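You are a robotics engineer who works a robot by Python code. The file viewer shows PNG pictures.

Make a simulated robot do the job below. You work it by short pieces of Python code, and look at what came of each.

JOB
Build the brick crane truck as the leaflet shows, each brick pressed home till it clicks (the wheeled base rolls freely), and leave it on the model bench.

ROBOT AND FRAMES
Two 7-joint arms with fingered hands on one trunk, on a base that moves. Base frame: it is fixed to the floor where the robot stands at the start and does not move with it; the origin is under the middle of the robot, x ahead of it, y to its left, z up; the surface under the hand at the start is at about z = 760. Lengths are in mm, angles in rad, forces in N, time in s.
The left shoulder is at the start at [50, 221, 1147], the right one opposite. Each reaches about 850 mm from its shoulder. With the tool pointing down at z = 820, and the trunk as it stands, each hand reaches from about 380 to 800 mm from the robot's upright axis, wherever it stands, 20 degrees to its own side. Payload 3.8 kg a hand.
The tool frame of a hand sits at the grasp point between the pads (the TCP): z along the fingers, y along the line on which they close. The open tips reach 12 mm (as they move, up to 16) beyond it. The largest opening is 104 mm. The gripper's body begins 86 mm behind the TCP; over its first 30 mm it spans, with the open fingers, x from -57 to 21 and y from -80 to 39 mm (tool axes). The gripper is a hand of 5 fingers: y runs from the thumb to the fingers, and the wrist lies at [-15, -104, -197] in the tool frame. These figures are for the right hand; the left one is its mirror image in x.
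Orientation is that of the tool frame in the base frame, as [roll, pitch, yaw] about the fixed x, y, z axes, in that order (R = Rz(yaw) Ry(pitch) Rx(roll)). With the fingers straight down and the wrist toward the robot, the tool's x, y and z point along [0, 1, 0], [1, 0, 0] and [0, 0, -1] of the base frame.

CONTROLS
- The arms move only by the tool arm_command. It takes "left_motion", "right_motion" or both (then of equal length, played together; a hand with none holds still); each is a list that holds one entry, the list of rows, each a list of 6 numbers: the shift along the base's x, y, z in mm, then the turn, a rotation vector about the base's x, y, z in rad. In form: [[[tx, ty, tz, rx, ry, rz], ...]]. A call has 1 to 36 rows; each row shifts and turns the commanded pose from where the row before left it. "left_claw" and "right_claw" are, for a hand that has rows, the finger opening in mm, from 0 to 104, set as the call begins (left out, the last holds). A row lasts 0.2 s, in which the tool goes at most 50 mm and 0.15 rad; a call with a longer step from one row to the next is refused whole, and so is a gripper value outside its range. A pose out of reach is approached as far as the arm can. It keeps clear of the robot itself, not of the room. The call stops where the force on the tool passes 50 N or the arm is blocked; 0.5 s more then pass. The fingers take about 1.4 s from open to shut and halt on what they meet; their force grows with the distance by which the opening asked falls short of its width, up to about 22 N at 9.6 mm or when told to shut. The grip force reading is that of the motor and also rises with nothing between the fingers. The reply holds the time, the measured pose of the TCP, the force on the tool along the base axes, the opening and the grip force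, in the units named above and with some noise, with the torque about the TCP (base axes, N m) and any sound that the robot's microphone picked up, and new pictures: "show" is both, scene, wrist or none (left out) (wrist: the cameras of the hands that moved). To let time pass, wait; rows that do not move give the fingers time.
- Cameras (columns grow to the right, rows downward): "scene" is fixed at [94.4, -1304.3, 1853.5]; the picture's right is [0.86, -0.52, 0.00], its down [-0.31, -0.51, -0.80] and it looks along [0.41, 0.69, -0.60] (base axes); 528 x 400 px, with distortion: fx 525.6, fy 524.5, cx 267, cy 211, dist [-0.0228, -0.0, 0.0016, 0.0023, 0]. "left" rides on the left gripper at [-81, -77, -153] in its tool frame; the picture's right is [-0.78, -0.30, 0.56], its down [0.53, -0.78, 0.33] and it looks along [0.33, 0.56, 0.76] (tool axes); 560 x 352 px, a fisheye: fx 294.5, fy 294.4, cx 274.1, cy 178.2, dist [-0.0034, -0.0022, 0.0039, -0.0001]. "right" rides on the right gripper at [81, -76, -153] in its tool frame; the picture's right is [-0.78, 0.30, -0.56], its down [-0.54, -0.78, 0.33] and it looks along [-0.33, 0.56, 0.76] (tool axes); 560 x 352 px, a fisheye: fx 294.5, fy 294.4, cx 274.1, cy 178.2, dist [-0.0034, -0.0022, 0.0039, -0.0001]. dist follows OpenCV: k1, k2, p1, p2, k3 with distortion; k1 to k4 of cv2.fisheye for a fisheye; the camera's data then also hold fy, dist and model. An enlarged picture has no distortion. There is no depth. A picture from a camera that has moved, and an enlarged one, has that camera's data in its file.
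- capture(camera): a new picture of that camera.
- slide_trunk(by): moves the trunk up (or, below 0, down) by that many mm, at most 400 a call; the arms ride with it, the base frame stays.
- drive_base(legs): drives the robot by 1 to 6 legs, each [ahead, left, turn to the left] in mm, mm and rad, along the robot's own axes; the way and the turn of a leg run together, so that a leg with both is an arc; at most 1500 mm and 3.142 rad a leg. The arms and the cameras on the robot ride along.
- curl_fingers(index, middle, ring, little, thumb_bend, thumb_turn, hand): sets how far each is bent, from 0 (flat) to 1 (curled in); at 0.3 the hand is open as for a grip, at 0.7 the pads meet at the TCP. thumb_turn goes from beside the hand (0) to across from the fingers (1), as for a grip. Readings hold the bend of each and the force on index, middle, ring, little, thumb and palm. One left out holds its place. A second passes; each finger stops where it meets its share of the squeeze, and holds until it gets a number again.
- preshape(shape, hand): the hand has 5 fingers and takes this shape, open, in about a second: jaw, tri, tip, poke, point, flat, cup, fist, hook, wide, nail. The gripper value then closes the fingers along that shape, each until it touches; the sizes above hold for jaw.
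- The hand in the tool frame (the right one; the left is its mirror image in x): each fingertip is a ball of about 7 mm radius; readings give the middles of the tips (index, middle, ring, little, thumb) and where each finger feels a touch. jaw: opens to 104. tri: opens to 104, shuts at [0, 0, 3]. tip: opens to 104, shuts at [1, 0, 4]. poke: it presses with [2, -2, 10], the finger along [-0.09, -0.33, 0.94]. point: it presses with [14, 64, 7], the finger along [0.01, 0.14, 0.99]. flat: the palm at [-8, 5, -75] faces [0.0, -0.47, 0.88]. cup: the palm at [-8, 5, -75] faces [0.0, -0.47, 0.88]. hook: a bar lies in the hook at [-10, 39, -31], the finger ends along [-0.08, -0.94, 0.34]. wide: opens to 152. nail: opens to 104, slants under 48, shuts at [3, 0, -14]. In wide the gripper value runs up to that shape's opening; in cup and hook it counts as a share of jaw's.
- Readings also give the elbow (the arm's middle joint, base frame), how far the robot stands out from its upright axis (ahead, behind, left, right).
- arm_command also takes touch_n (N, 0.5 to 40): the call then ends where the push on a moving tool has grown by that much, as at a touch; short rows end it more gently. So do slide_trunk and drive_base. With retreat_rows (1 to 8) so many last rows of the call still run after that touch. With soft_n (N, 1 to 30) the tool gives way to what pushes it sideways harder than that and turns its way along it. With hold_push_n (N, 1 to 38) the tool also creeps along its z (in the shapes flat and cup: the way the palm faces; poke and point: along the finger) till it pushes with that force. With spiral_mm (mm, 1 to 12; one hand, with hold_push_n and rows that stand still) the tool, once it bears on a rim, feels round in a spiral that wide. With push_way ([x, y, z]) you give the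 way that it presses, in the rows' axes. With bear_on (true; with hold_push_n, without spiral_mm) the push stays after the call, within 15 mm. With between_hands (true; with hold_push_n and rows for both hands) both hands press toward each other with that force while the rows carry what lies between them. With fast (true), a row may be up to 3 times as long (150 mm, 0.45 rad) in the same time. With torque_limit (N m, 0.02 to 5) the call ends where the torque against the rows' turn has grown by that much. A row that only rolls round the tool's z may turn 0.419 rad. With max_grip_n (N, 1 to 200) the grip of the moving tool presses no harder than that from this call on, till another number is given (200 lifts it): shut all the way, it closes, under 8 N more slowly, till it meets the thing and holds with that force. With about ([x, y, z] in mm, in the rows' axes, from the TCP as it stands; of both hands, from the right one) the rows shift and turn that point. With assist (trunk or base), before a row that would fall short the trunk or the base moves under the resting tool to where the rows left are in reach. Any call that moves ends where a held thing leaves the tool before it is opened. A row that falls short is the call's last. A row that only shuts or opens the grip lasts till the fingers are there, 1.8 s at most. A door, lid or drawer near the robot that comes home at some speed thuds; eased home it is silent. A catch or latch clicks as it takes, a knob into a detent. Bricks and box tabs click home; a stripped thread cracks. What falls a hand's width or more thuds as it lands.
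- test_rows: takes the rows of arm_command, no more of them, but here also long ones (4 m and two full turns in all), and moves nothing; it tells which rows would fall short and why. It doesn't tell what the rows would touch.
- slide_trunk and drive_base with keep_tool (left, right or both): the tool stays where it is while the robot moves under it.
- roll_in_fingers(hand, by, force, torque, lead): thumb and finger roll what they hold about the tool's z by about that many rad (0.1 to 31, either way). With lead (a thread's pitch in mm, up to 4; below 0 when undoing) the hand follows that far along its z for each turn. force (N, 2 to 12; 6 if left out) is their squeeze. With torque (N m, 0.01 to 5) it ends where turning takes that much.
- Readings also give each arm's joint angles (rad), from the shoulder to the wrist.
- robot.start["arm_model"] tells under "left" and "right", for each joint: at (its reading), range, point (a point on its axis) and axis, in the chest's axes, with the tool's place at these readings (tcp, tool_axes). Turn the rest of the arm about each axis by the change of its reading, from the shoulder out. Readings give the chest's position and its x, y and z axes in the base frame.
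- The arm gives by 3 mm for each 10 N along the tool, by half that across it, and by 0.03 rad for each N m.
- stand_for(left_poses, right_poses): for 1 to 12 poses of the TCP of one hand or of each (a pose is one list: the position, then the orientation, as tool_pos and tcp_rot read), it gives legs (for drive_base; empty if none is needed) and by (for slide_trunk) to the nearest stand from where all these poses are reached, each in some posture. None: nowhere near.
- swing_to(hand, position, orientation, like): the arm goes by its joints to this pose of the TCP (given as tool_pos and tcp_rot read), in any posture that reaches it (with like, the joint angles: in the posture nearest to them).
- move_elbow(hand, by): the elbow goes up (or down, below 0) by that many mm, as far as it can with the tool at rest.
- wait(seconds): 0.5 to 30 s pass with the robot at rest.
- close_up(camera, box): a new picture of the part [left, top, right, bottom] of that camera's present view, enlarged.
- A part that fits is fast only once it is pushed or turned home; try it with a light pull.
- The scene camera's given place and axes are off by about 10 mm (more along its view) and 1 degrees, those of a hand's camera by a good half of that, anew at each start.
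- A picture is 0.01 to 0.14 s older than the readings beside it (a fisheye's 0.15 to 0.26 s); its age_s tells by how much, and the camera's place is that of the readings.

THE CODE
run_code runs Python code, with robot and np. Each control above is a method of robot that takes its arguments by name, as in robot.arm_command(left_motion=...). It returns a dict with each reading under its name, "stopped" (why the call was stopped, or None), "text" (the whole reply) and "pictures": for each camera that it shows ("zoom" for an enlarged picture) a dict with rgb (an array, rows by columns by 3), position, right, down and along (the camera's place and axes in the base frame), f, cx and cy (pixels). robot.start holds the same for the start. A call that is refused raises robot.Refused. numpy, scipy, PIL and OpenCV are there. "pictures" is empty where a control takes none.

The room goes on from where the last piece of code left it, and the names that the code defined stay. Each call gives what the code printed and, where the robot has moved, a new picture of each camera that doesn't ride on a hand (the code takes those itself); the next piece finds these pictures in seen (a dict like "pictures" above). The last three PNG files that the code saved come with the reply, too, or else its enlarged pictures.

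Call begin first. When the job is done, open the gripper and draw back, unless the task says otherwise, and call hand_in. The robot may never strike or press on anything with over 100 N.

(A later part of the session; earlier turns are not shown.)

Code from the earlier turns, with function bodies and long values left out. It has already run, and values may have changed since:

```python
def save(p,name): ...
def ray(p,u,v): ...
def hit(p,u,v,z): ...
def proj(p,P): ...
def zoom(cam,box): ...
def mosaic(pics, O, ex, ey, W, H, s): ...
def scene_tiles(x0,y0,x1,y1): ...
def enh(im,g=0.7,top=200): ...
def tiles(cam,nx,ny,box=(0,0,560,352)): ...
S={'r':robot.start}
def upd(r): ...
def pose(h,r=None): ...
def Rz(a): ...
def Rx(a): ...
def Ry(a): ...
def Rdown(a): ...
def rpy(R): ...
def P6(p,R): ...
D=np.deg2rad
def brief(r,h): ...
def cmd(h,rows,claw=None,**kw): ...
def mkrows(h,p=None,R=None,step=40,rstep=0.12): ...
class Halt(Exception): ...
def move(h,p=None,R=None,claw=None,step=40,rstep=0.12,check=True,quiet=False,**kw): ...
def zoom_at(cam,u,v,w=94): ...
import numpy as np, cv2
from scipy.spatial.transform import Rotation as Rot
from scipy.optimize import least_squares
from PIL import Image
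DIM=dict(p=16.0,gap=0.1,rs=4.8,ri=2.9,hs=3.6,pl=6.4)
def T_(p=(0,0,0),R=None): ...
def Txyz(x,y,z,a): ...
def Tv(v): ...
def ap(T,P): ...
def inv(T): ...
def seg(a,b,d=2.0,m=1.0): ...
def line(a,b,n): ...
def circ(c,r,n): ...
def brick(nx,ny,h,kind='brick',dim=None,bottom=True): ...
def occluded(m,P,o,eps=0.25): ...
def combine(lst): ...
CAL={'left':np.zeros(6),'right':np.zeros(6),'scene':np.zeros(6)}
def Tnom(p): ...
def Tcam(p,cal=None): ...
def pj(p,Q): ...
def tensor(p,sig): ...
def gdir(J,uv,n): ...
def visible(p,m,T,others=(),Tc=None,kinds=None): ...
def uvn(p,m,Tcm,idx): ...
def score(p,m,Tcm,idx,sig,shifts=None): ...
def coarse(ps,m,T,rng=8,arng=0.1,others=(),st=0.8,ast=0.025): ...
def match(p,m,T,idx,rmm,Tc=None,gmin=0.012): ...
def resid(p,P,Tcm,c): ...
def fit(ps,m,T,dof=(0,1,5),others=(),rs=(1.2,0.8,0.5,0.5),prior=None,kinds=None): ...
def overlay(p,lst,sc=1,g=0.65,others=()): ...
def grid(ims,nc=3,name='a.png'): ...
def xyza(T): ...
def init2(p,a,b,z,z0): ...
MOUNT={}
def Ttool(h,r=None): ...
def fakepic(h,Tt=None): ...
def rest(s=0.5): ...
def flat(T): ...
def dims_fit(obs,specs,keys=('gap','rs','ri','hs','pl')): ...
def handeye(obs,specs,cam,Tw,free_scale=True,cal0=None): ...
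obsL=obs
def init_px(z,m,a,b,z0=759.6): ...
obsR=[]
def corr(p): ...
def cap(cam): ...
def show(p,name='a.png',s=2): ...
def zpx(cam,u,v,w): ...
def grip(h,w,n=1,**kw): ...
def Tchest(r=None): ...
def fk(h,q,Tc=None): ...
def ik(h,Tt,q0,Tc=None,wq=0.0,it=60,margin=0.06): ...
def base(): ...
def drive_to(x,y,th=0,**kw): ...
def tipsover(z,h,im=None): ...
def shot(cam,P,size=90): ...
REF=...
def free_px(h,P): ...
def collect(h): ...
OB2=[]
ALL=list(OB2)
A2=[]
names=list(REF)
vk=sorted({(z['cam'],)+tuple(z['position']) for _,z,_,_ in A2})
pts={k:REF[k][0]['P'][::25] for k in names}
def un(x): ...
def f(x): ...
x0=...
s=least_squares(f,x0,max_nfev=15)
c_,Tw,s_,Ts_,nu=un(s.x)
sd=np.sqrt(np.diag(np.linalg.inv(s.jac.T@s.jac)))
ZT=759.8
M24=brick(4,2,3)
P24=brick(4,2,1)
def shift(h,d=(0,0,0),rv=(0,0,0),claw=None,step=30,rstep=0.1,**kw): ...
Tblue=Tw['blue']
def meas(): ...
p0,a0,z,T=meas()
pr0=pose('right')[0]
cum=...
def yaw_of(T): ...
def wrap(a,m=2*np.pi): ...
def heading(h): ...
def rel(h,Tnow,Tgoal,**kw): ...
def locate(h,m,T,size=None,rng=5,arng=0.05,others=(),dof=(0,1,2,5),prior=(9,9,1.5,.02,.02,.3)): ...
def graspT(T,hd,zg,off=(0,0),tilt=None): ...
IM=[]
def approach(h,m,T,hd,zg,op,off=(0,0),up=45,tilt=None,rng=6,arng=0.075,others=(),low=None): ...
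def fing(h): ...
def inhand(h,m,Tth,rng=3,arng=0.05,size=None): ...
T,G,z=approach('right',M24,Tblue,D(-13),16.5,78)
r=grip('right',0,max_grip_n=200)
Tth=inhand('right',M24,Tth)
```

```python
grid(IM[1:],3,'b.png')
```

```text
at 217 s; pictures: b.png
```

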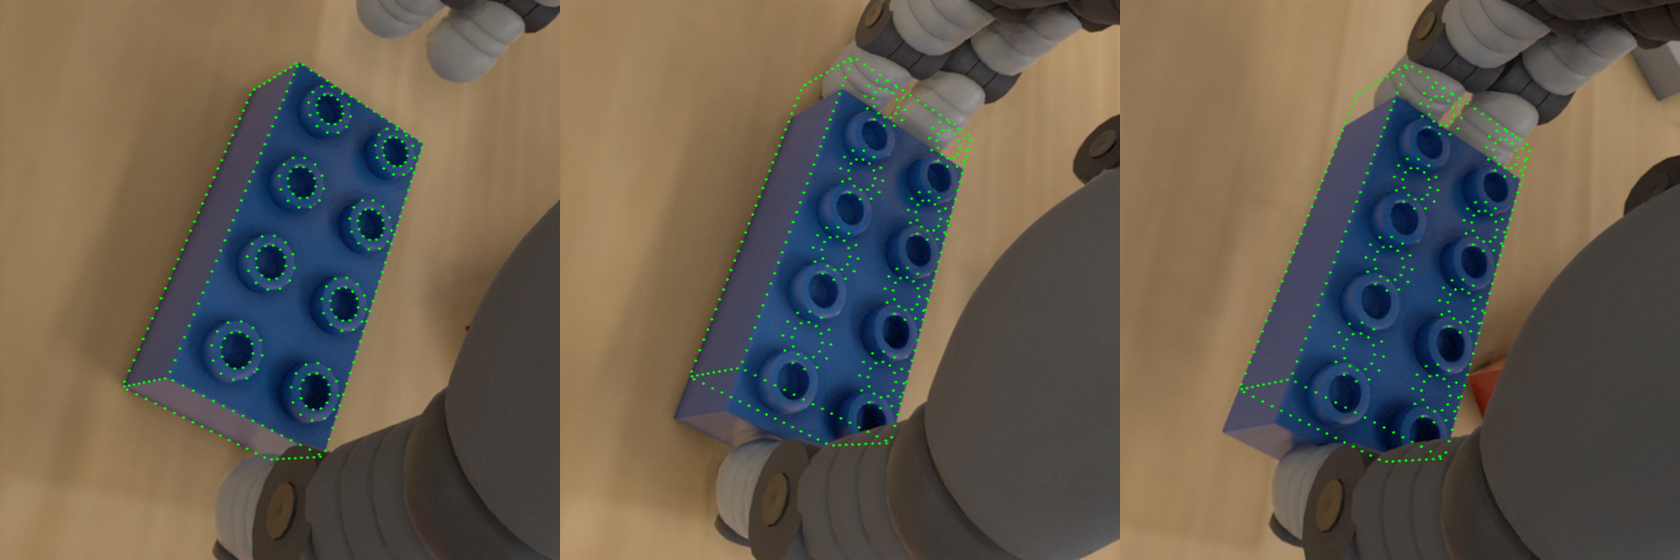

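```python
IM.clear()
Tth=inhand('right',M24,inv(G)@T,rng=7)
shift('right',[0,0,50])
drive_to(-30,330)
def setdown(h,m,Tth,x,y,hd,op,z0=None,tilt=None,up=25):
    z0=ZT if z0 is None else z0
    R=Rdown(hd); To=T_((0,0,0),R)@Tth; Tp=Txyz(x,y,z0,yaw_of(To)); G=Tp@inv(Tth)
    move(h,G[:3,3]+[0,0,up],G[:3,:3],quiet=True); move(h,G[:3,3]+[0,0,5],G[:3,:3],quiet=True,step=15)
    r=cmd(h,[[0,0,-1.5,0,0,0]]*7,touch_n=3); print(brief(r,h))
    Tp=flat(Ttool(h)@Tth); Tp[2,3]=z0
    grip(h,op); shift(h,[0,0,40],step=15); rest()
    return Tp
move('right',[450,420,860],Rdown(0)); print(S['r']['right_joint angles'],S['r']['right_elbow'])
Tp=setdown('right',M24,Tth,450,420,0,80)
Tblue,i,z=locate('right',M24,Tp); print(xyza(Tblue),i); IM.append(overlay(z,[(M24,Tblue)]))
grid(IM,3)
```

```text
held (539.82 303.65 793.06 | r0.33 p0.15 yaw 166.20) | in tool [-0.79 -2.08 17.51] 294 363 [0.099, 0.077, 0.142, 0.002, 0.002, 0.001]
drive [-32.0, 324.7, -0.012] None [725.0, 377.0, 493.0, 343.0]
[right] t=221.3 p=[445.5 417.6 858.8] rpy=[3.14, -0.004, 1.572] F=[-0.3, 0.2, -0.1] open=54.1 grip=22.1
[1.44, 0.195, -1.564, 1.728, 0.653, -1.536, 1.536] [298.7, 72.8, 1065.8]
[right] t=224.9 p=[452.1 420.6 776.9] rpy=[3.14, -0.004, 1.572] F=[0.3, 0.3, 0.6] open=54.0 grip=22.2 STOP:stopped in row 7 (right hand): the force on the tool changed by as much as was asked; the commanded pose now lies on the row's line, as far along as the tool got
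(449.67 420.66 759.00 | r0.00 p0.00 yaw 179.73) {'n': 348, 'nvis': 363, 'inl': 339, 'med': 0.2, 'sd': [0.044, 0.049, 0.117, 0.001]}
at 228 s; pictures: scene, a.png
```

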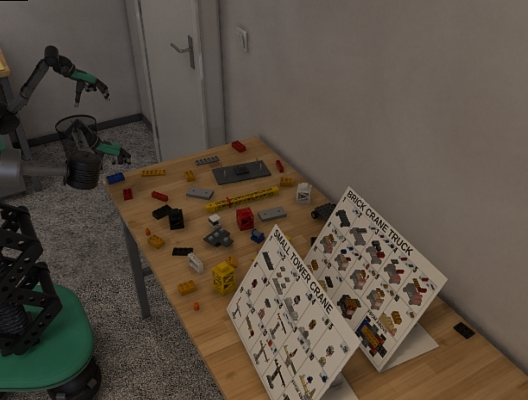

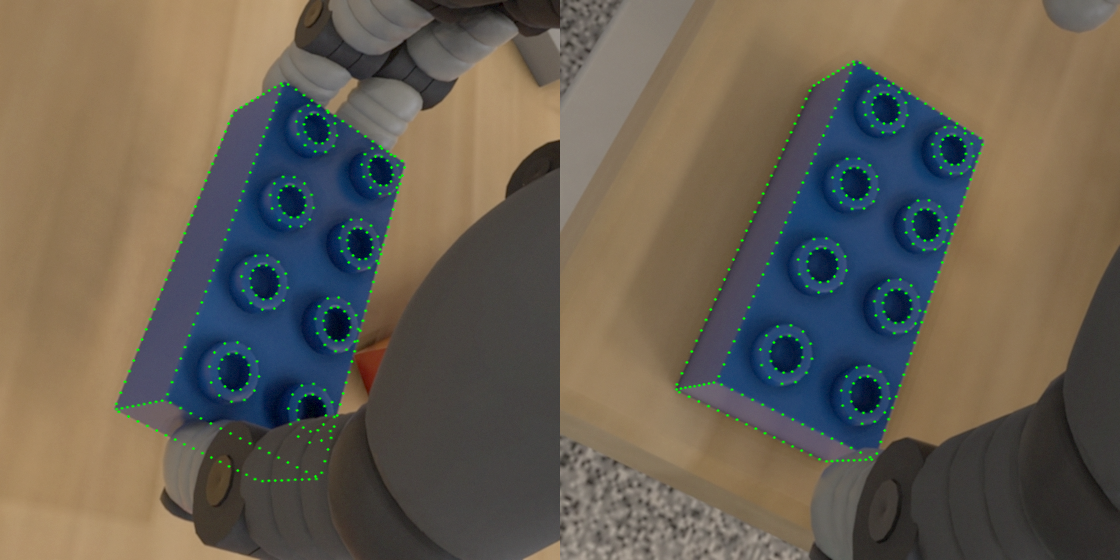

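```python
IM.clear()
Tredpl=Tw['redpl']
move('right',[457,302,860],Rdown(D(40)))
T,G,z=approach('right',P24,Tredpl,D(76),11,78)
print(S['r']['right_joint angles'],S['r']['right_elbow'])
rel('right',z['Tt'],T_([0,0,5])@G)
r=cmd('right',[[0,0,-1,0,0,0]]*9,touch_n=2.5); print(brief(r,'right')); rest(); print(fing('right'),S['r']['right_mean force'])
T2,i,z=locate('right',P24,T,rng=2.4,arng=0); print('plate in tool',(inv(z['Tt'])@T2)[:3,3],i); IM.append(overlay(z,[(P24,T2)]))
grid(IM,3)
```

```text
[right] t=230.3 p=[457.9 300.6 859. ] rpy=[3.138, 0.001, 2.265] F=[-0.2, -0.4, -0.1] open=79.8 grip=0.1
seen (458.42 302.62 759.00 | r0.00 p0.00 yaw -104.12) 333 345
seen (458.42 304.39 759.17 | r0.00 p0.00 yaw -104.21) 316 345
to go [ -0.69  -2.04 -13.2 ]
[1.396, 0.661, -1.628, 1.628, 1.59, -0.737, -0.473] [250.1, -49.8, 1062.7]
[right] t=236.8 p=[455.5 301.8 772.3] rpy=[3.14, 0.006, 2.898] F=[-0.4, -0.2, 2.1] open=78.3 grip=0.0 STOP:stopped in row 6 (right hand): the force on the tool changed by as much as was asked; the commanded pose now lies on the row's line, as far along as the tool got
open 78.3 grip 0.0 ff [0.1, 1.9, 0.1, 0.1, 0.1, 0.1] tips [[9.2, 46.2, 4.8], [-8.8, 46.1, 4.7], [0.4, -46.9, 2.8]] F [0.2, 0.9, 2.3] [-0.84, -0.07, 2.72]
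plate in tool [-1.19  1.69 12.41] {'n': 329, 'nvis': 345, 'inl': 304, 'med': 0.32, 'sd': [0.057, 0.063, 0.117, 0.001]}
at 237 s; pictures: scene, a.png
```

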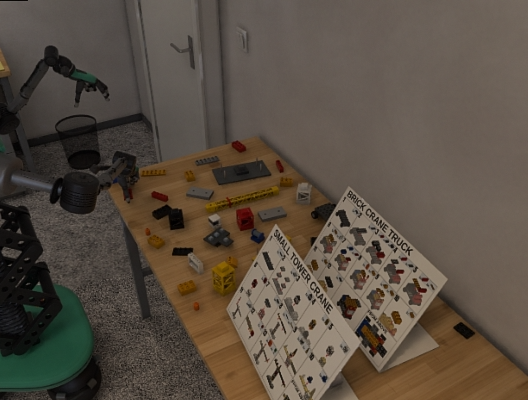

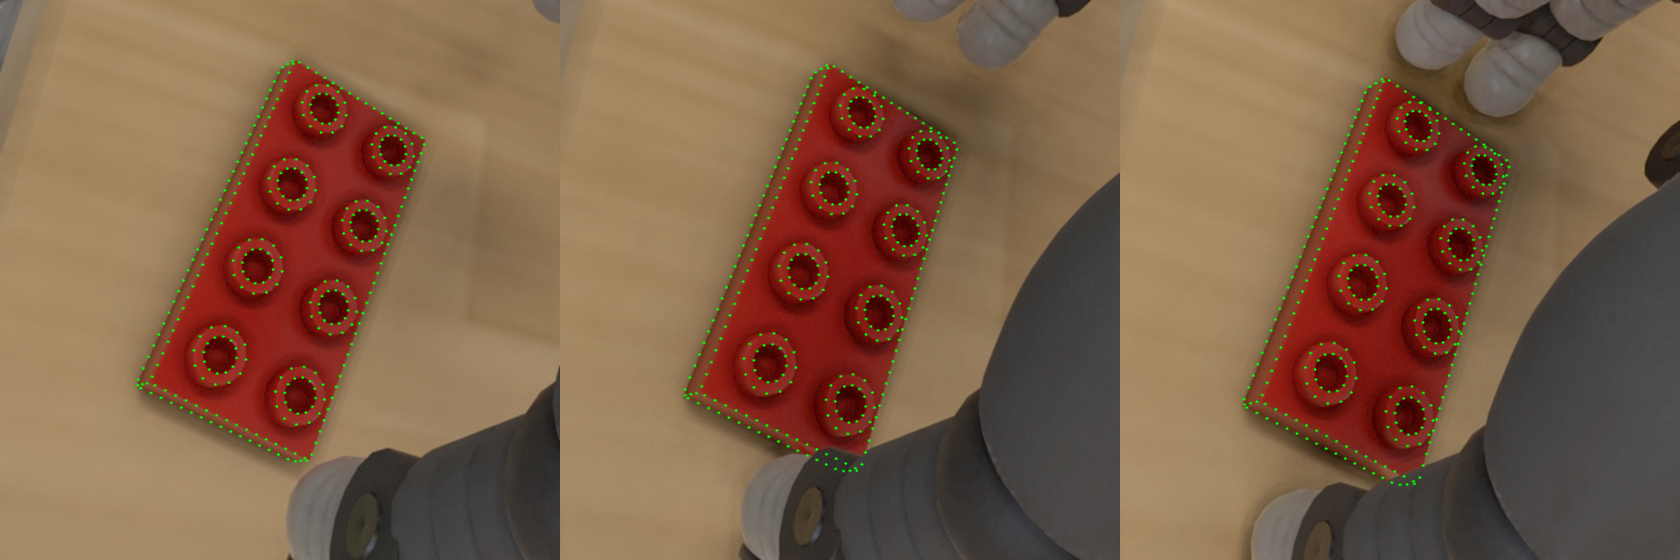

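```python
IM.clear()
r=grip('right',0,max_grip_n=12); rest(1.0); print(fing('right'),S['r'].get('right_touch'))
Tth=inhand('right',P24,inv(z['Tt'])@T2,rng=6)
shift('right',[0,0,24],step=6); rest(); print(fing('right'),S['r'].get('right_touch'))
Tth=inhand('right',P24,Tth,rng=3)
grid(IM,3)
```

```text
open 57.9 grip 4.8 ff [1.8, 1.5, 0.1, 0.1, 5.2, 0.1] tips [[8.9, 35.0, 4.6], [-9.5, 35.5, 4.4], [-0.3, -36.9, 3.7]] F [-1.0, 0.5, 4.6] [[8.9, 30.9, 6.9], [-9.2, 31.3, 7.0], None, None, [0.1, -33.6, 7.3]]
held (457.64 300.98 757.84 | r0.10 p-0.02 yaw -103.46) | in tool [-0.89 -0.43 13.79] 266 345 [0.122, 0.118, 0.209, 0.003, 0.003, 0.002]
[right] t=240.8 p=[455.6 301.5 784.4] rpy=[-3.141, 0.004, 2.899] F=[0.3, 0.6, -0.2] open=35.0 grip=0.0 STOP:stopped in row 4 (right hand): the held thing left the tool; the commanded pose is now the measured one
Traceback (most recent call last):
  File "code33", line 5, in <module>
    shift('right',[0,0,24],step=6); rest(); print(fing('right'),S['r'].get('right_touch'))
    ~~~~~^^^^^^^^^^^^^^^^^^^^^^^^^
  File "code28", line 13, in shift
    if r['stopped'] and 'touch_n' not in kw: print(brief(r,h)); raise Halt(r['stopped'])
                                                                ^^^^^^^^^^^^^^^^^^^^^^^^
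Halt: stopped in row 4 (right hand): the held thing left the tool; the commanded pose is now the measured one
at 241 s; pictures: scene, 475_zoom.png
```

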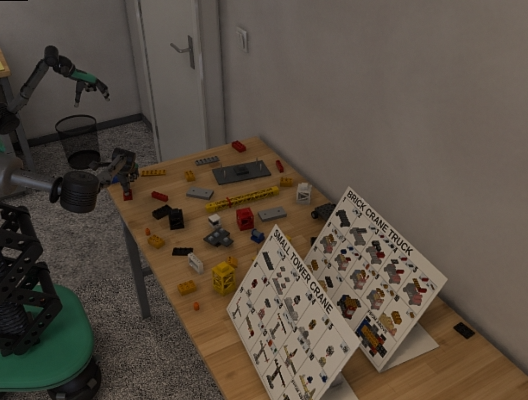

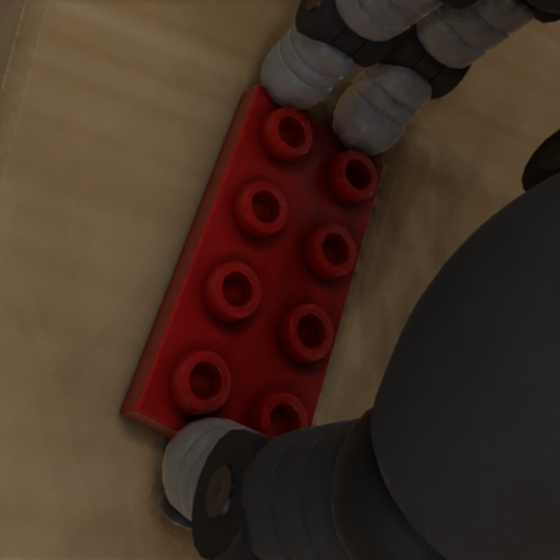

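```python
IM.clear()
print(S['r']['text'][-600:])
shift('right',[0,0,25]); grip('right',78); rest()
Tredpl,i,z=locate('right',P24,T2,rng=8,arng=0.15); print(xyza(Tredpl),i); IM.append(overlay(z,[(P24,Tredpl)]))
for w in (60,48,40):
    pass
grid(IM)
```

```text
], [-24.6, -7.4, -54.9], [-36.1, -8.3, -62.2], [0.4, -24.6, 3.3]]
right_joint angles: [1.386, 0.675, -1.616, 1.642, 1.576, -0.745, -0.48]
right_elbow: [249.1, -53.3, 1067.1]
right joints allow a turn about the tool's z of: [3.316, -2.443]
trunk travel left (down, up): [-223.0, 233.0]
robot x, y, heading: [-32.3, 324.5, -0.012]
stands out: [574.0, 377.0, 492.0, 448.0]
chest position: [-20.6, 327.4, 1150.9]
chest axes: [[0.9896, -0.0067, -0.1434], [0.0068, 1.0, 0.0], [0.1434, -0.0009, 0.9897]]
stopped in row 4 (right hand): the held thing left the tool; the commanded pose is now the measured one
(456.77 300.18 759.54 | r0.00 p0.00 yaw -106.02) {'n': 336, 'nvis': 345, 'inl': 324, 'med': 0.23, 'sd': [0.047, 0.052, 0.124, 0.001]}
at 245 s; pictures: scene, a.png
```

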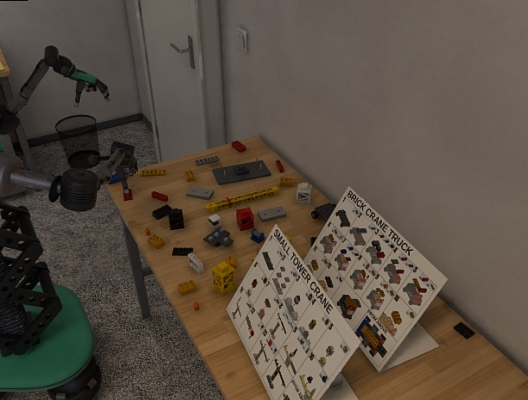

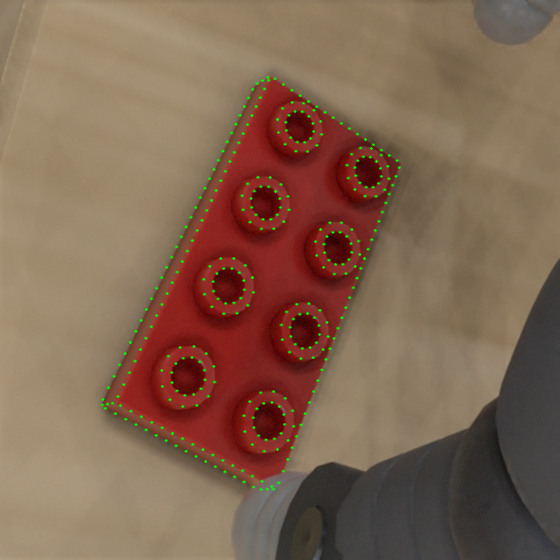

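```python
IM.clear()
move('right',[457,302,830],Rdown(D(-16)))
upd(robot.preshape(shape='nail',hand='right')); grip('right',42); rest(); print(fing('right'))
T,G,z=approach('right',P24,Tredpl,D(-16),-5,42,off=(-2,0),low=14)
rel('right',z['Tt'],T_([0,0,4])@G)
r=cmd('right',[[0,0,-1,0,0,0]]*10,touch_n=3); print(brief(r,'right')); rest(); print(fing('right'),S['r']['right_mean force'])
T2,i,z=locate('right',P24,T,rng=2.4,arng=0); print('plate in tool',(inv(z['Tt'])@T2)[:3,3],i); IM.append(overlay(z,[(P24,T2)]))
grid(IM,3)
```

```text
[right] t=248.2 p=[457.1 300.4 831. ] rpy=[3.141, -0.001, 1.292] F=[0.0, -0.1, 0.6] open=78.0 grip=0.1
open 42.7 grip 0.0 ff [0.0, 0.0, 0.1, 0.1, 0.1, 0.1] tips [[0.1, 28.1, -14.0], [-8.7, -4.2, -46.9], [1.1, -29.7, -15.0]] F [0.0, -0.9, 0.4]
seen (456.71 299.65 758.33 | r0.00 p0.00 yaw -106.11) 290 345
seen (455.56 300.08 759.69 | r0.00 p0.00 yaw -106.01) 314 345
to go [ -0.57  -1.64 -14.07]
[right] t=256.5 p=[456.4 297.9 754. ] rpy=[-3.141, -0.002, 1.288] F=[0.7, -0.4, 0.1] open=42.3 grip=0.0 STOP:stopped in row 10 (right hand): the force on the tool changed by as much as was asked; the commanded pose now lies on the row's line, as far along as the tool got
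open 42.3 grip 0.0 ff [0.1, 0.0, 0.0, 0.2, 0.0, 0.1] tips [[0.1, 28.1, -14.0], [-8.7, -4.2, -46.9], [1.1, -29.7, -15.0]] F [0.0, 0.0, 1.0] [0.0, 0.27, -0.13]
plate in tool [ 2.11  0.3  -5.67] {'n': 270, 'nvis': 344, 'inl': 239, 'med': 0.28, 'sd': [0.067, 0.075, 0.142, 0.001]}
at 257 s; pictures: scene, a.png
```

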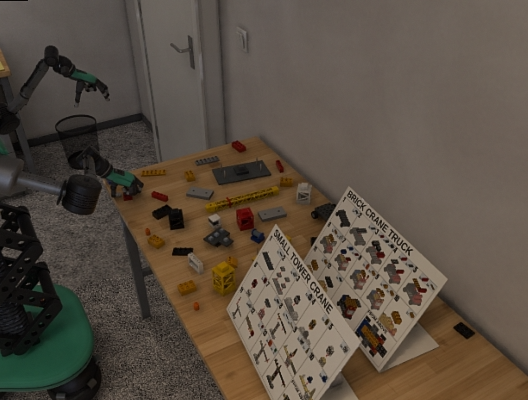

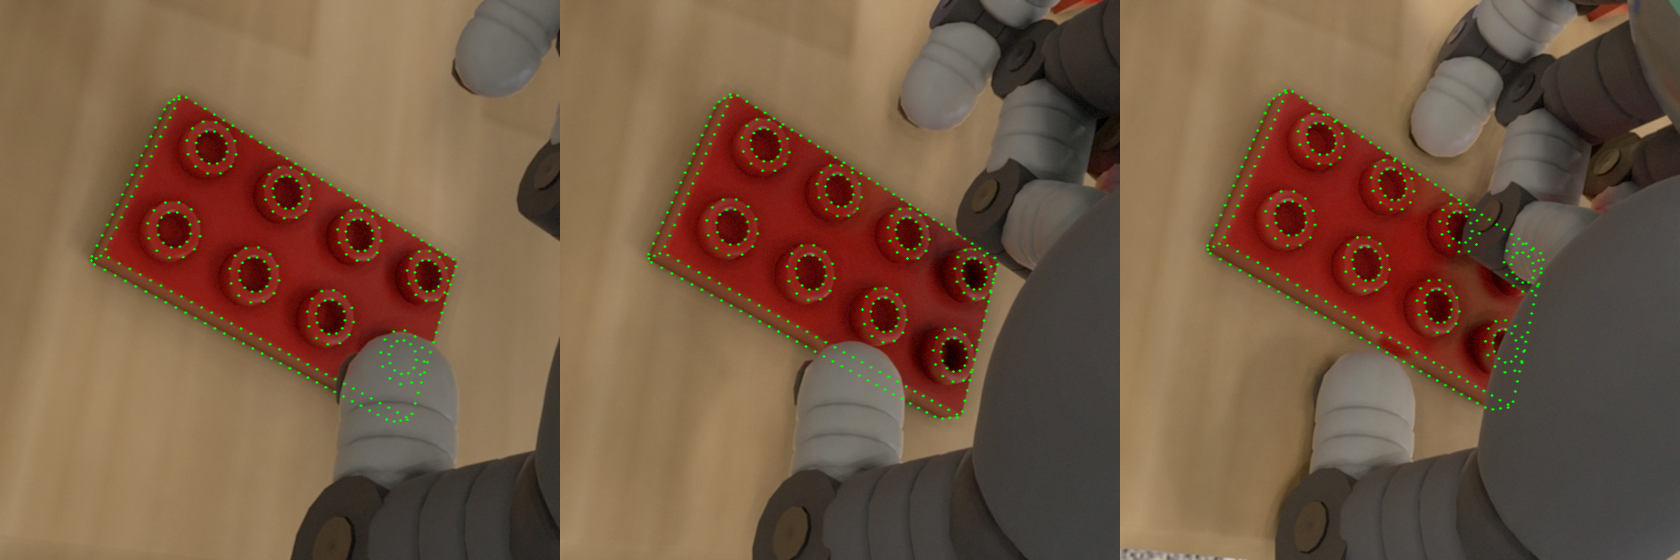

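```python
IM.clear()
r=cmd('right',[[0]*6]*4,hold_push_n=3); print(brief(r,'right')); print(fing('right'))
r=cmd('right',[[0]*6]*6,0,hold_push_n=3,max_grip_n=5); print(brief(r,'right')); print(fing('right'),r.get('right_touch'))
rest(0.6); print(fing('right'),S['r'].get('right_touch'))
Tth=inhand('right',P24,inv(z['Tt'])@T2,rng=4)
shift('right',[0,0,24],step=8); rest(); print(fing('right'),S['r'].get('right_touch'))
Tth=inhand('right',P24,Tth,rng=4)
grid(IM,3)
```

```text
[right] t=258.1 p=[455.8 298.2 754.5] rpy=[3.138, -0.004, 1.289] F=[0.5, -0.5, 3.7] open=42.8 grip=0.1
open 42.8 grip 0.1 ff [3.1, 0.1, 0.0, 0.1, 0.0, 0.0] tips [[0.1, 28.1, -14.0], [-8.7, -4.2, -46.9], [1.1, -29.7, -15.0]] F [0.5, -0.5, 3.7]
[right] t=260.2 p=[455.8 298.  752.5] rpy=[-3.139, -0.002, 1.29] F=[-1.3, 0.9, 2.8] open=28.0 grip=5.4
open 28.0 grip 5.4 ff [6.4, 0.1, 0.0, 0.1, 6.0, 0.0] tips [[2.1, 19.2, -14.6], [-8.9, -3.1, -56.2], [2.1, -21.7, -14.6]] F [-1.3, 0.9, 2.8] [[0.5, 14.6, -9.9], None, None, None, [-0.4, -16.8, -11.1]]
open 27.5 grip 4.9 ff [6.0, 0.0, 0.1, 0.0, 5.6, 0.1] tips [[2.1, 19.2, -14.6], [-8.9, -3.1, -56.2], [2.1, -21.7, -14.6]] F [-0.2, -1.2, 0.7] [[0.9, 14.7, -10.6], None, None, None, [0.3, -17.2, -10.9]]
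held (454.68 301.11 759.26 | r0.03 p-0.24 yaw -105.80) | in tool [ 2.78 -0.34 -6.85] 230 344 [0.087, 0.096, 0.15, 0.003, 0.003, 0.002]
open 27.5 grip 4.8 ff [4.5, 0.0, 0.0, 0.0, 4.5, 0.0] tips [[2.1, 19.2, -14.6], [-8.9, -3.1, -56.2], [2.1, -21.7, -14.6]] F [-0.3, 0.0, -0.2] [[-0.4, 14.9, -11.2], None, None, None, [-0.2, -16.2, -9.9]]
held (456.14 301.00 783.19 | r0.23 p-4.47 yaw -106.00) | in tool [ 2.47  0.02 -5.84] 224 345 [0.09, 0.101, 0.158, 0.004, 0.003, 0.002]
at 262 s; pictures: scene, a.png
```

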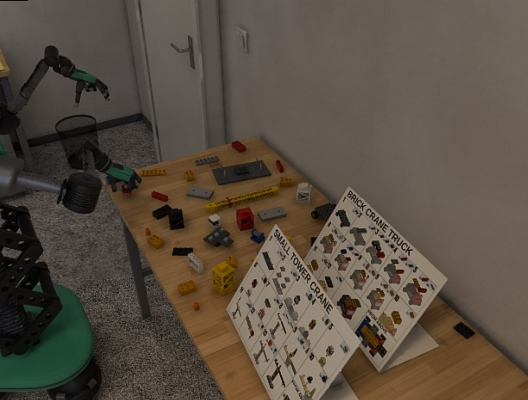

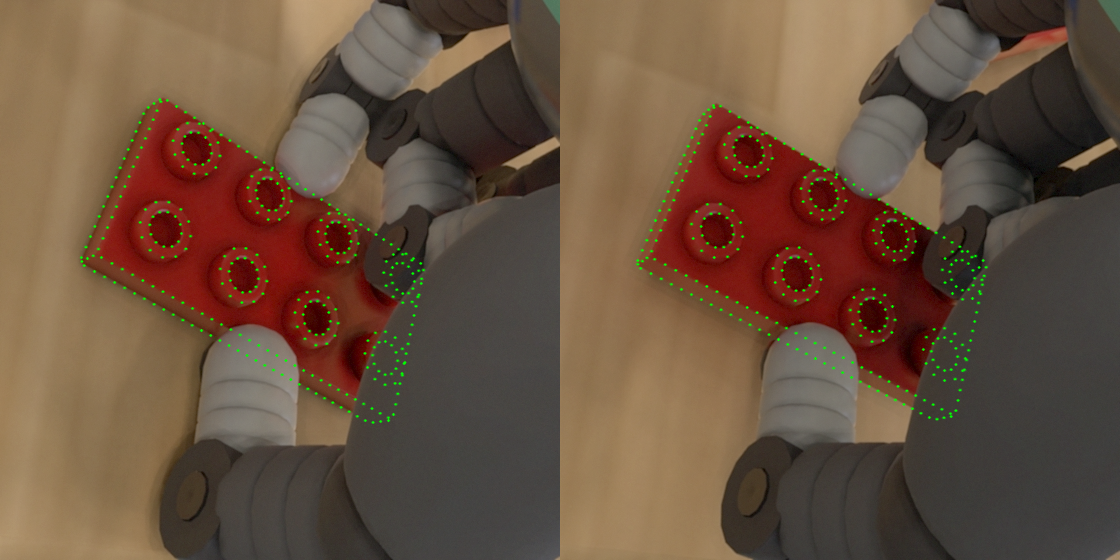

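```python
IM.clear()
shift('right',[0,0,30],step=15)
move('right',[620,290,810],Rdown(0),step=20)
Tth=inhand('right',P24,Tth,rng=2)
G=Txyz(620,290,ZT,0); move('right',[620,290,ZT-6+8],Rdown(0),step=12)
r=cmd('right',[[0,0,-1.2,0,0,0]]*12,touch_n=2.5); print(brief(r,'right'))
grip('right',42); shift('right',[0,0,40],step=12); rest()
Tredpl,i,z=locate('right',P24,Txyz(620,292,ZT,D(90)),rng=6); print(xyza(Tredpl),i); IM.append(overlay(z,[(P24,Tredpl)]))
grid(IM,3); print(S['r']['right_joint angles'])
```

```text
[right] t=265.4 p=[618.1 285.1 808.7] rpy=[3.14, -0.003, 1.574] F=[-1.3, -0.6, 0.7] open=26.1 grip=4.7
held (616.86 288.05 812.81 | r-0.34 p-7.19 yaw -88.03) | in tool [ 2.12 -0.23 -5.05] 236 345 [0.075, 0.094, 0.154, 0.003, 0.003, 0.002]
[right] t=266.5 p=[620.5 293.6 762.9] rpy=[3.139, -0.003, 1.574] F=[-0.4, -0.9, -0.6] open=26.1 grip=5.2
[right] t=268.9 p=[619.  293.  754.3] rpy=[3.138, -0.002, 1.574] F=[-0.4, 0.1, 1.1] open=26.4 grip=5.1 STOP:stopped in row 9 (right hand): the force on the tool changed by as much as was asked; the commanded pose now lies on the row's line, as far along as the tool got
(618.50 294.53 758.46 | r0.00 p0.00 yaw 92.10) {'n': 295, 'nvis': 345, 'inl': 278, 'med': 0.22, 'sd': [0.054, 0.057, 0.135, 0.001]}
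[1.358, 0.302, -1.477, 1.176, 0.696, -1.047, 1.065]
at 272 s; pictures: scene, a.png
```

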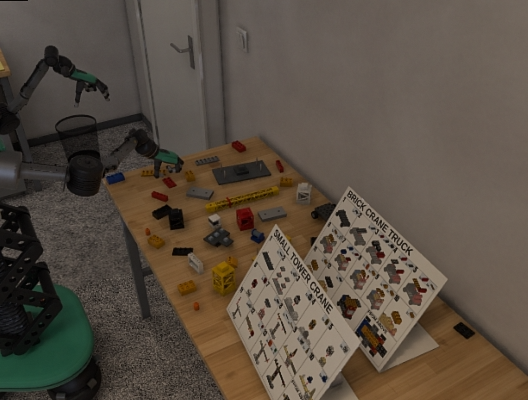

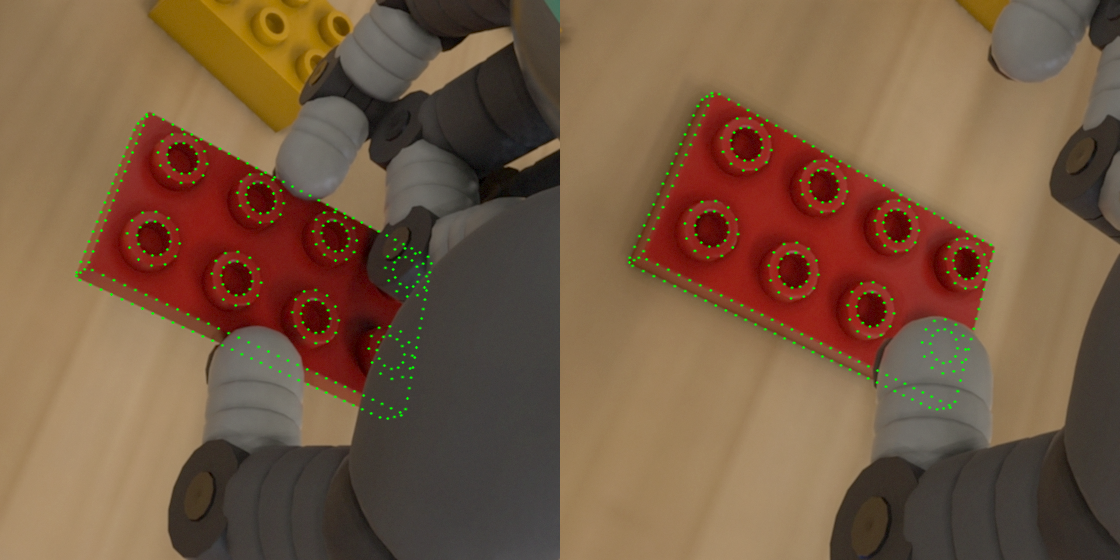

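```python
_move0=move
def move(h,*a,**k):
    rest(); return _move0(h,*a,**k)
move('right',[450,100,1050],Rdown(0))
upd(robot.preshape(shape='tri',hand='right')); grip('right',80)
move('left',[300,780,950],Rdown(D(-30)))
move('left',[250,850,820],Rdown(D(-55))@Rx(D(-30)))
rest(); c=cap('left'); show(c,'a.png')
r=upd(robot.slide_trunk(by=-100)); print(r['text'])
```

```text
[right] t=275.3 p=[ 446.3  103.1 1048.9] rpy=[3.14, 0.004, 1.565] F=[0.3, 0.9, -0.1] open=42.5 grip=0.0
[left] t=279.7 p=[299.4 779.7 950.5] rpy=[3.133, -0.002, 1.053] F=[-0.1, -0.1, -0.4] open=102.4 grip=0.0
[left] t=281.8 p=[249.3 849.3 818.4] rpy=[2.62, -0.003, 0.606] F=[0.4, -0.2, 0.2] open=102.4 grip=0.0
clock: 284.0
left_tool_pos: [249.1, 849.6, 719.0]
left_tcp_rot: [2.625, -0.003, 0.608]
left_wrist_force: [-0.6, 0.5, 0.1]
left_moment: [0.04, -0.01, 0.01]
left_opening: 102.4
left_grip_force: 0.1
left_shape: tri
left_bend: [0.3, 0.3, 0.95, 0.96, 0.3, 0.97]
left_finger forces: [0.1, 0.0, 0.0, 0.1, 0.0, 0.1]
left_fingertips: [[-8.5, 59.0, 2.6], [8.4, 59.4, 3.6], [25.0, -7.1, -55.5], [36.0, -8.0, -61.7], [-0.1, -59.7, 2.0]]
left_joint angles: [-0.098, 0.578, 1.108, 1.419, 1.806, -1.974, -1.567]
left_elbow: [-14.0, 730.0, 810.8]
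right_tool_pos: [446.5, 99.4, 951.5]
right_tcp_rot: [3.138, 0.006, 1.565]
right_wrist_force: [-0.4, -0.1, -0.2]
right_moment: [-0.02, -0.01, 0.0]
right_opening: 81.0
right_grip_force: 0.0
right_shape: tri
right_bend: [0.39, 0.39, 0.95, 0.96, 0.39, 0.98]
right_finger forces: [0.0, 0.1, 0.0, 0.1, 0.0, 0.0]
right_fingertips: [[7.7, 46.9, 3.4], [-9.3, 47.4, 4.0], [-25.1, -7.4, -55.5], [-37.3, -7.6, -62.0], [-0.1, -48.3, 3.0]]
right_joint angles: [1.332, 1.115, -0.567, 2.295, 1.164, -1.751, 0.897]
right_elbow: [191.5, -149.5, 976.4]
trunk travel left (down, up): [-123.0, 334.0]
robot x, y, heading: [-32.4, 324.5, -0.012]
stands out: [555.0, 377.0, 746.0, 554.0]
chest position: [19.9, 327.3, 1039.6]
chest axes: [[0.9579, -0.0065, -0.2872], [0.0068, 1.0, -0.0001], [0.2871, -0.0019, 0.9579]]
at 284 s; pictures: scene, a.png
```

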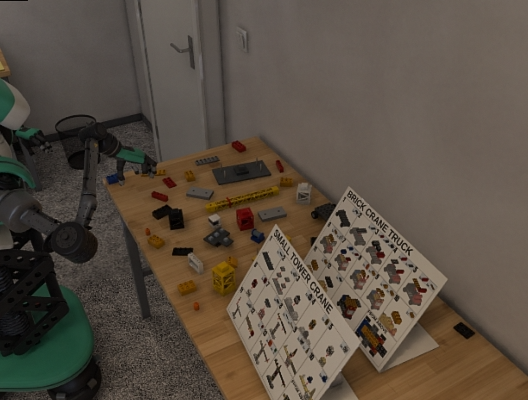

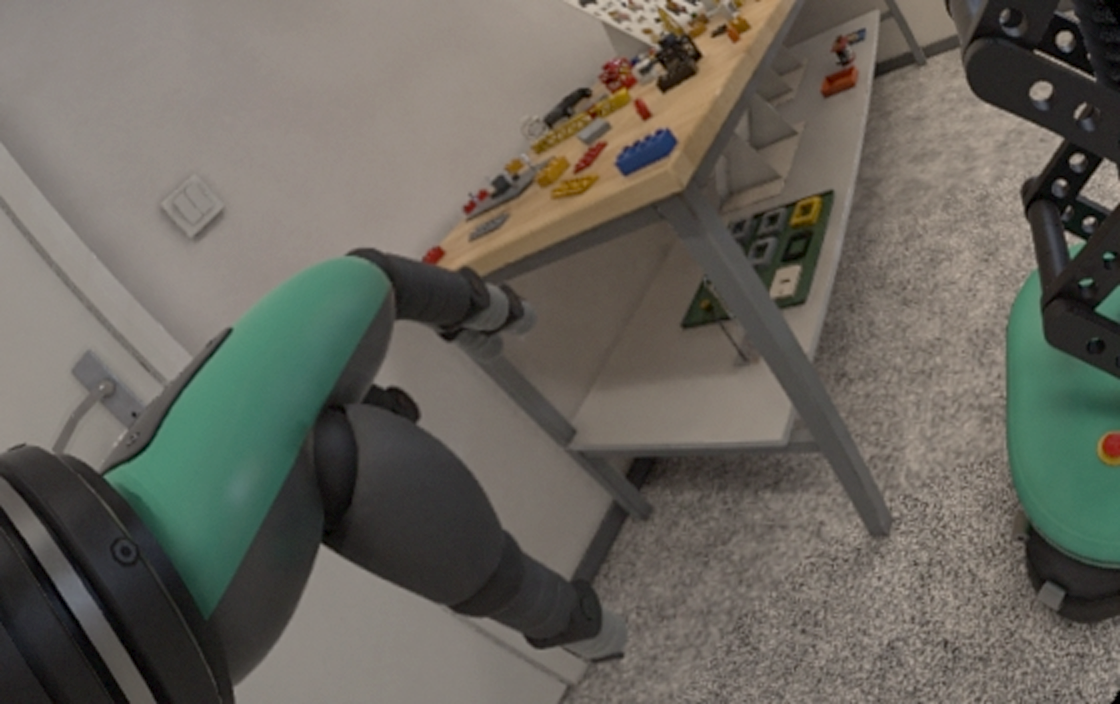

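```python
cc=corr(c)
print('leg foot',hit(cc,440,266,0),hit(cc,436,267,0),'back leg',hit(cc,322,258,0),'far leg',hit(cc,461,32,0),'caster',hit(cc,522,300,40))
for zz in (250,300,350): print(zz,'shelf',hit(cc,393,222,zz),hit(cc,440,6,zz),hit(cc,286,222,zz),'base front',hit(cc,503,180,zz))
move('left',[250,850,800],Rdown(D(-90))@Rx(D(-35)))
rest(); c2=cap('left'); show(c2,'a.png')
cc2=corr(c2); b=base()
m=mosaic([cc2],[-400,b[1]+150,1300],[1,0,0],[0,0,-1],1200,1300,0.7); m=enh(m).copy()
for x in range(-400,800,100): cv2.line(m,(int((x+400)*.7),0),(int((x+400)*.7),910),(255,255,0),1); cv2.putText(m,str(x),(int((x+400)*.7),15),0,0.45,(255,0,0),1)
for z_ in range(0,1300,100): cv2.putText(m,str(z_),(0,int((1300-z_)*.7)),0,0.45,(255,0,0),1)
Image.fromarray(m[:,::1]).save('b.png'); print(cc2['position'])
```

```text
leg foot [458.18 421.28   0.  ] [473.03 425.32   0.  ] back leg [1041.2   400.69   -0.  ] far leg [  406.99 -1722.35     0.  ] caster [145.41 562.    40.  ]
250 shelf [550.41 401.49 250.  ] [  490.14 -1867.68   250.  ] [1087.82  372.06  250.  ] base front [196.52 288.34 250.  ]
300 shelf [516.38 440.45 300.  ] [  460.63 -1658.34   300.  ] [1013.44  413.22  300.  ] base front [189.06 335.79 300.  ]
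350 shelf [482.35 479.4  350.  ] [  431.12 -1449.01   350.  ] [939.05 454.39 350.  ] base front [181.6  383.24 350.  ]
[left] t=287.1 p=[249.5 849.9 799.3] rpy=[2.531, -0.001, 0.001] F=[-0.1, 0.3, -1.0] open=102.4 grip=0.2
[ 163.05 1003.37  879.87]
at 288 s; pictures: scene, a.png, b.png
```

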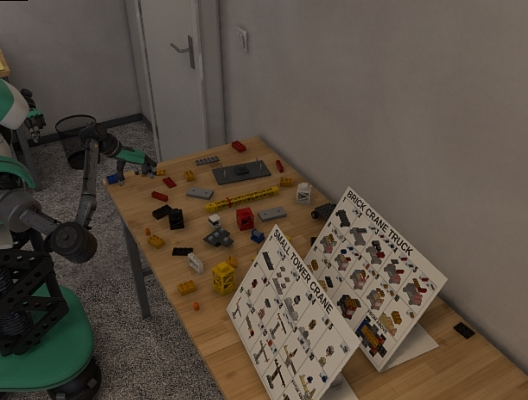

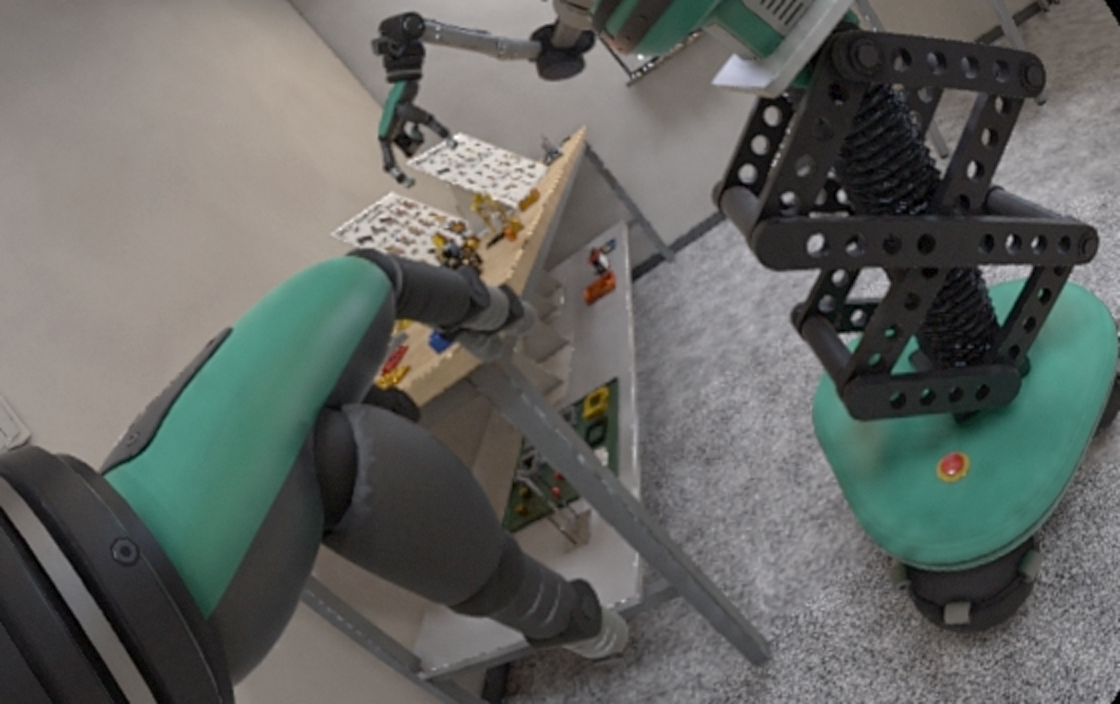

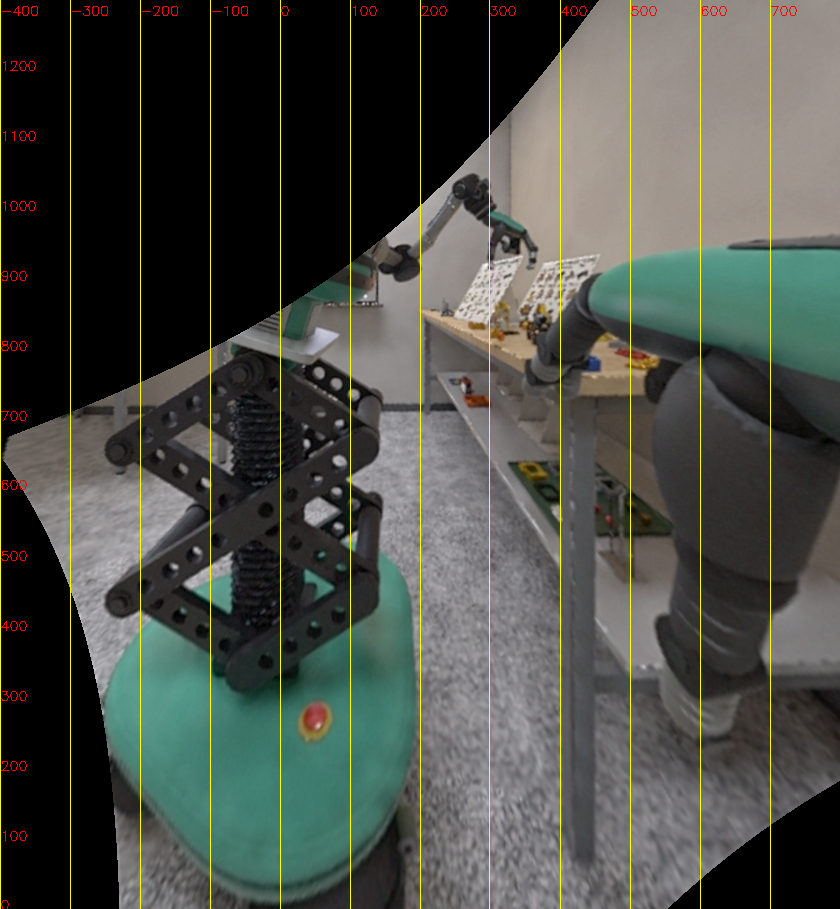

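```python
move('left',[250,830,900],Rdown(D(-40)))
move('left',[380,640,1020],Rdown(0))
print(S['r']['left_joint angles'],S['r']['left_elbow'])
def quad(a,b,c,n=30):
    s=np.linspace(0,1,n); return (np.array(a)+s[:,None,None]*(np.array(b)-a)+s[None,:,None]*(np.array(c)-a)).reshape(-1,3)
LF1=quad([937,-379,1018],[890,-797,1018],[790,-362,762])   # truck leaflet
LF2=quad([668,-420,1018],[605,-836,1018],[520,-398,762])   # tower leaflet
WALL=1090.
def spheres(h,q,Tc):
    T,p,ax=fk(h,q,Tc); o=[]; s=-1 if h=='left' else 1
    for t in np.linspace(0,1,6): o.append(('upper',p[1]+(p[3]-p[1])*t,50))
    o.append(('elbow',p[3],70))
    for t in np.linspace(0.2,1,6): o.append(('fore',p[3]+(p[5]-p[3])*t,42))
    o.append(('wrist',p[5],55)); o.append(('wrist',p[6],50))
    for c,r in [([-15,-80,-160],45),([-15,-50,-125],42),([-17,-15,-90],45),([-17,15,-60],38),([81,-80,-160],28)]: o.append(('hand',ap(T,np.array(c)*[s,1,1]),r))
    return o
def clear(h,q=None,Tc=None):
    q=S['r'][h+'_joint angles'] if q is None else q; Tc=Tchest() if Tc is None else Tc; res={}
    for nm,c,r in spheres(h,q,Tc):
        for k,d in [('truckleaf',np.linalg.norm(LF1-c,axis=1).min()-r),('towerleaf',np.linalg.norm(LF2-c,axis=1).min()-r),('wall',WALL-c[0]-r)]+([('bench',np.linalg.norm(np.maximum([395-c[0],c[1]-460,c[2]-760],0))-r)] if nm!='hand' else []):
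            if k not in res or d<res[k][0]: res[k]=(int(d),nm)
    return res
print(clear('left'),clear('right'))
move('right',[430,100,1000],Rdown(0))
drive_to(-30,30); drive_to(120,30)
print(clear('left'),clear('right'))
move('right',[800,-170,940],Rdown(0)); print(clear('right'),S['r']['right_joint angles'],S['r']['right_elbow'])
rest(); c=cap('right'); show(c)
```

```text
[left] t=290.6 p=[252.  830.2 899.6] rpy=[3.135, 0.004, 0.874] F=[1.1, 0.0, 0.4] open=102.4 grip=0.0
[left] t=293.1 p=[ 379.2  639.7 1021. ] rpy=[-3.14, 0.0, 1.57] F=[-0.3, -0.1, 0.9] open=102.4 grip=0.2
[-0.812, 1.517, 1.829, 2.307, 1.63, -1.628, 0.691] [69.2, 840.6, 1041.2]
{'truckleaf': (1095, 'hand'), 'towerleaf': (1025, 'hand'), 'wall': (657, 'hand'), 'bench': (387, 'upper')} {'truckleaf': (568, 'hand'), 'towerleaf': (392, 'elbow'), 'wall': (588, 'hand'), 'bench': (224, 'elbow')}
[right] t=294.4 p=[431.   98.9 999.5] rpy=[3.141, -0.008, 1.575] F=[0.3, 0.2, 0.0] open=81.0 grip=0.1
drive [-26.3, 27.8, 0.0] None [538.0, 376.0, 581.0, 555.0]
drive [113.8, 36.3, -0.004] None [538.0, 349.0, 582.0, 554.0]
{'truckleaf': (790, 'hand'), 'towerleaf': (714, 'hand'), 'wall': (514, 'hand'), 'bench': (276, 'elbow')} {'truckleaf': (321, 'hand'), 'towerleaf': (191, 'hand'), 'wall': (458, 'hand'), 'bench': (179, 'elbow')}
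[right] t=301.2 p=[ 803.5 -167.9  944.3] rpy=[-3.137, 0.0, 1.575] F=[1.2, 0.2, 0.6] open=81.0 grip=0.0
{'truckleaf': (175, 'hand'), 'towerleaf': (116, 'elbow'), 'wall': (236, 'hand'), 'bench': (159, 'elbow')} [1.648, 0.635, -0.89, 1.433, 0.915, -1.548, 0.567] [454.8, -340.1, 990.2]
at 302 s; pictures: scene, a.png
```

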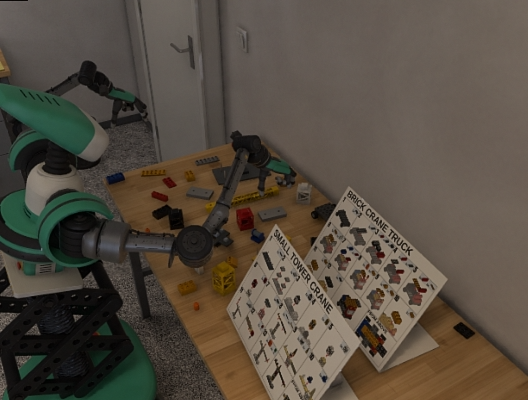

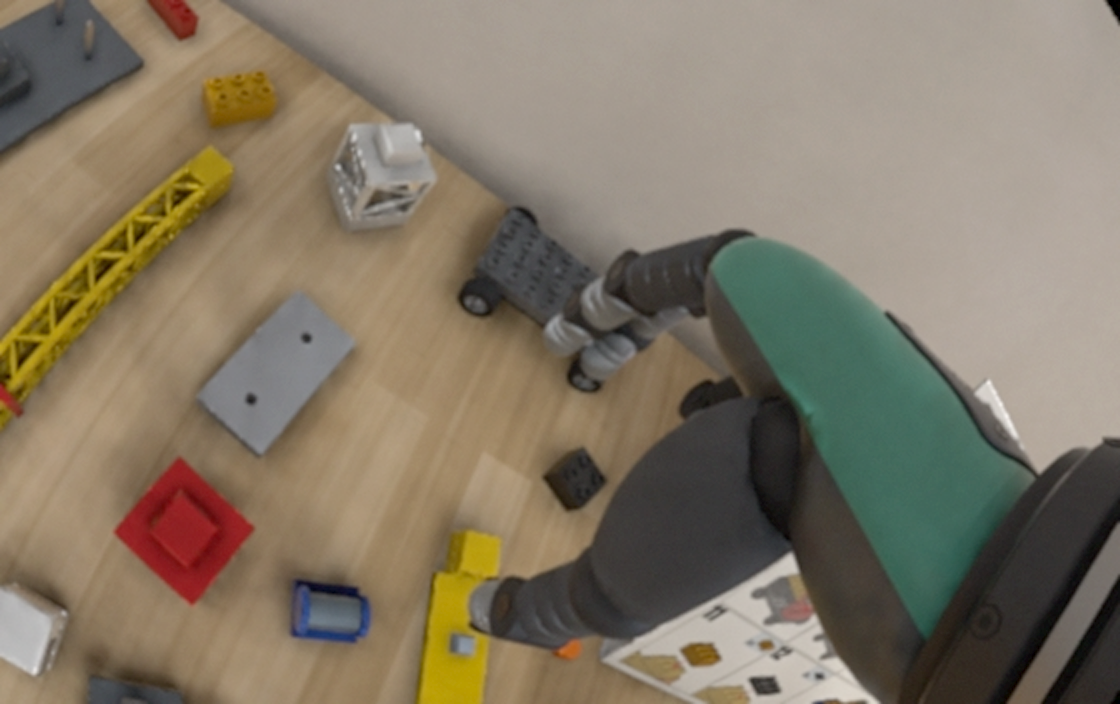

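```python
cc=corr(c); print('edge',hit(cc,130,10,ZT),hit(cc,245,97,ZT),hit(cc,355,185,ZT))
drive_to(180,30)
move('right',[900,-210,920],Rdown(D(-30))); print(clear('right'),S['r']['right_joint angles'],S['r']['right_elbow'])
rest(); c=cap('right'); show(c)
zb=shot('right',[1010,-212,780],180); z22=shot('right',[890,-285,770],70)
grid([enh(zb['rgb']),enh(z22['rgb'])],2,'b.png')
```

```text
edge [1083.26  108.98  759.8 ] [1067.81 -137.31  759.8 ] [1060.8  -395.39  759.8 ]
drive [181.5, 25.4, 0.007] None [763.0, 367.0, 581.0, 456.0]
[right] t=305.2 p=[ 900.  -211.1  919.4] rpy=[-3.138, 0.003, 1.042] F=[1.0, 0.2, 0.5] open=81.0 grip=0.0
{'truckleaf': (106, 'hand'), 'towerleaf': (69, 'elbow'), 'wall': (146, 'hand'), 'bench': (163, 'elbow')} [1.674, 0.531, -0.958, 1.25, 0.651, -1.663, 0.972] [537.2, -318.3, 990.1]
at 306 s; pictures: scene, a.png, b.png
```

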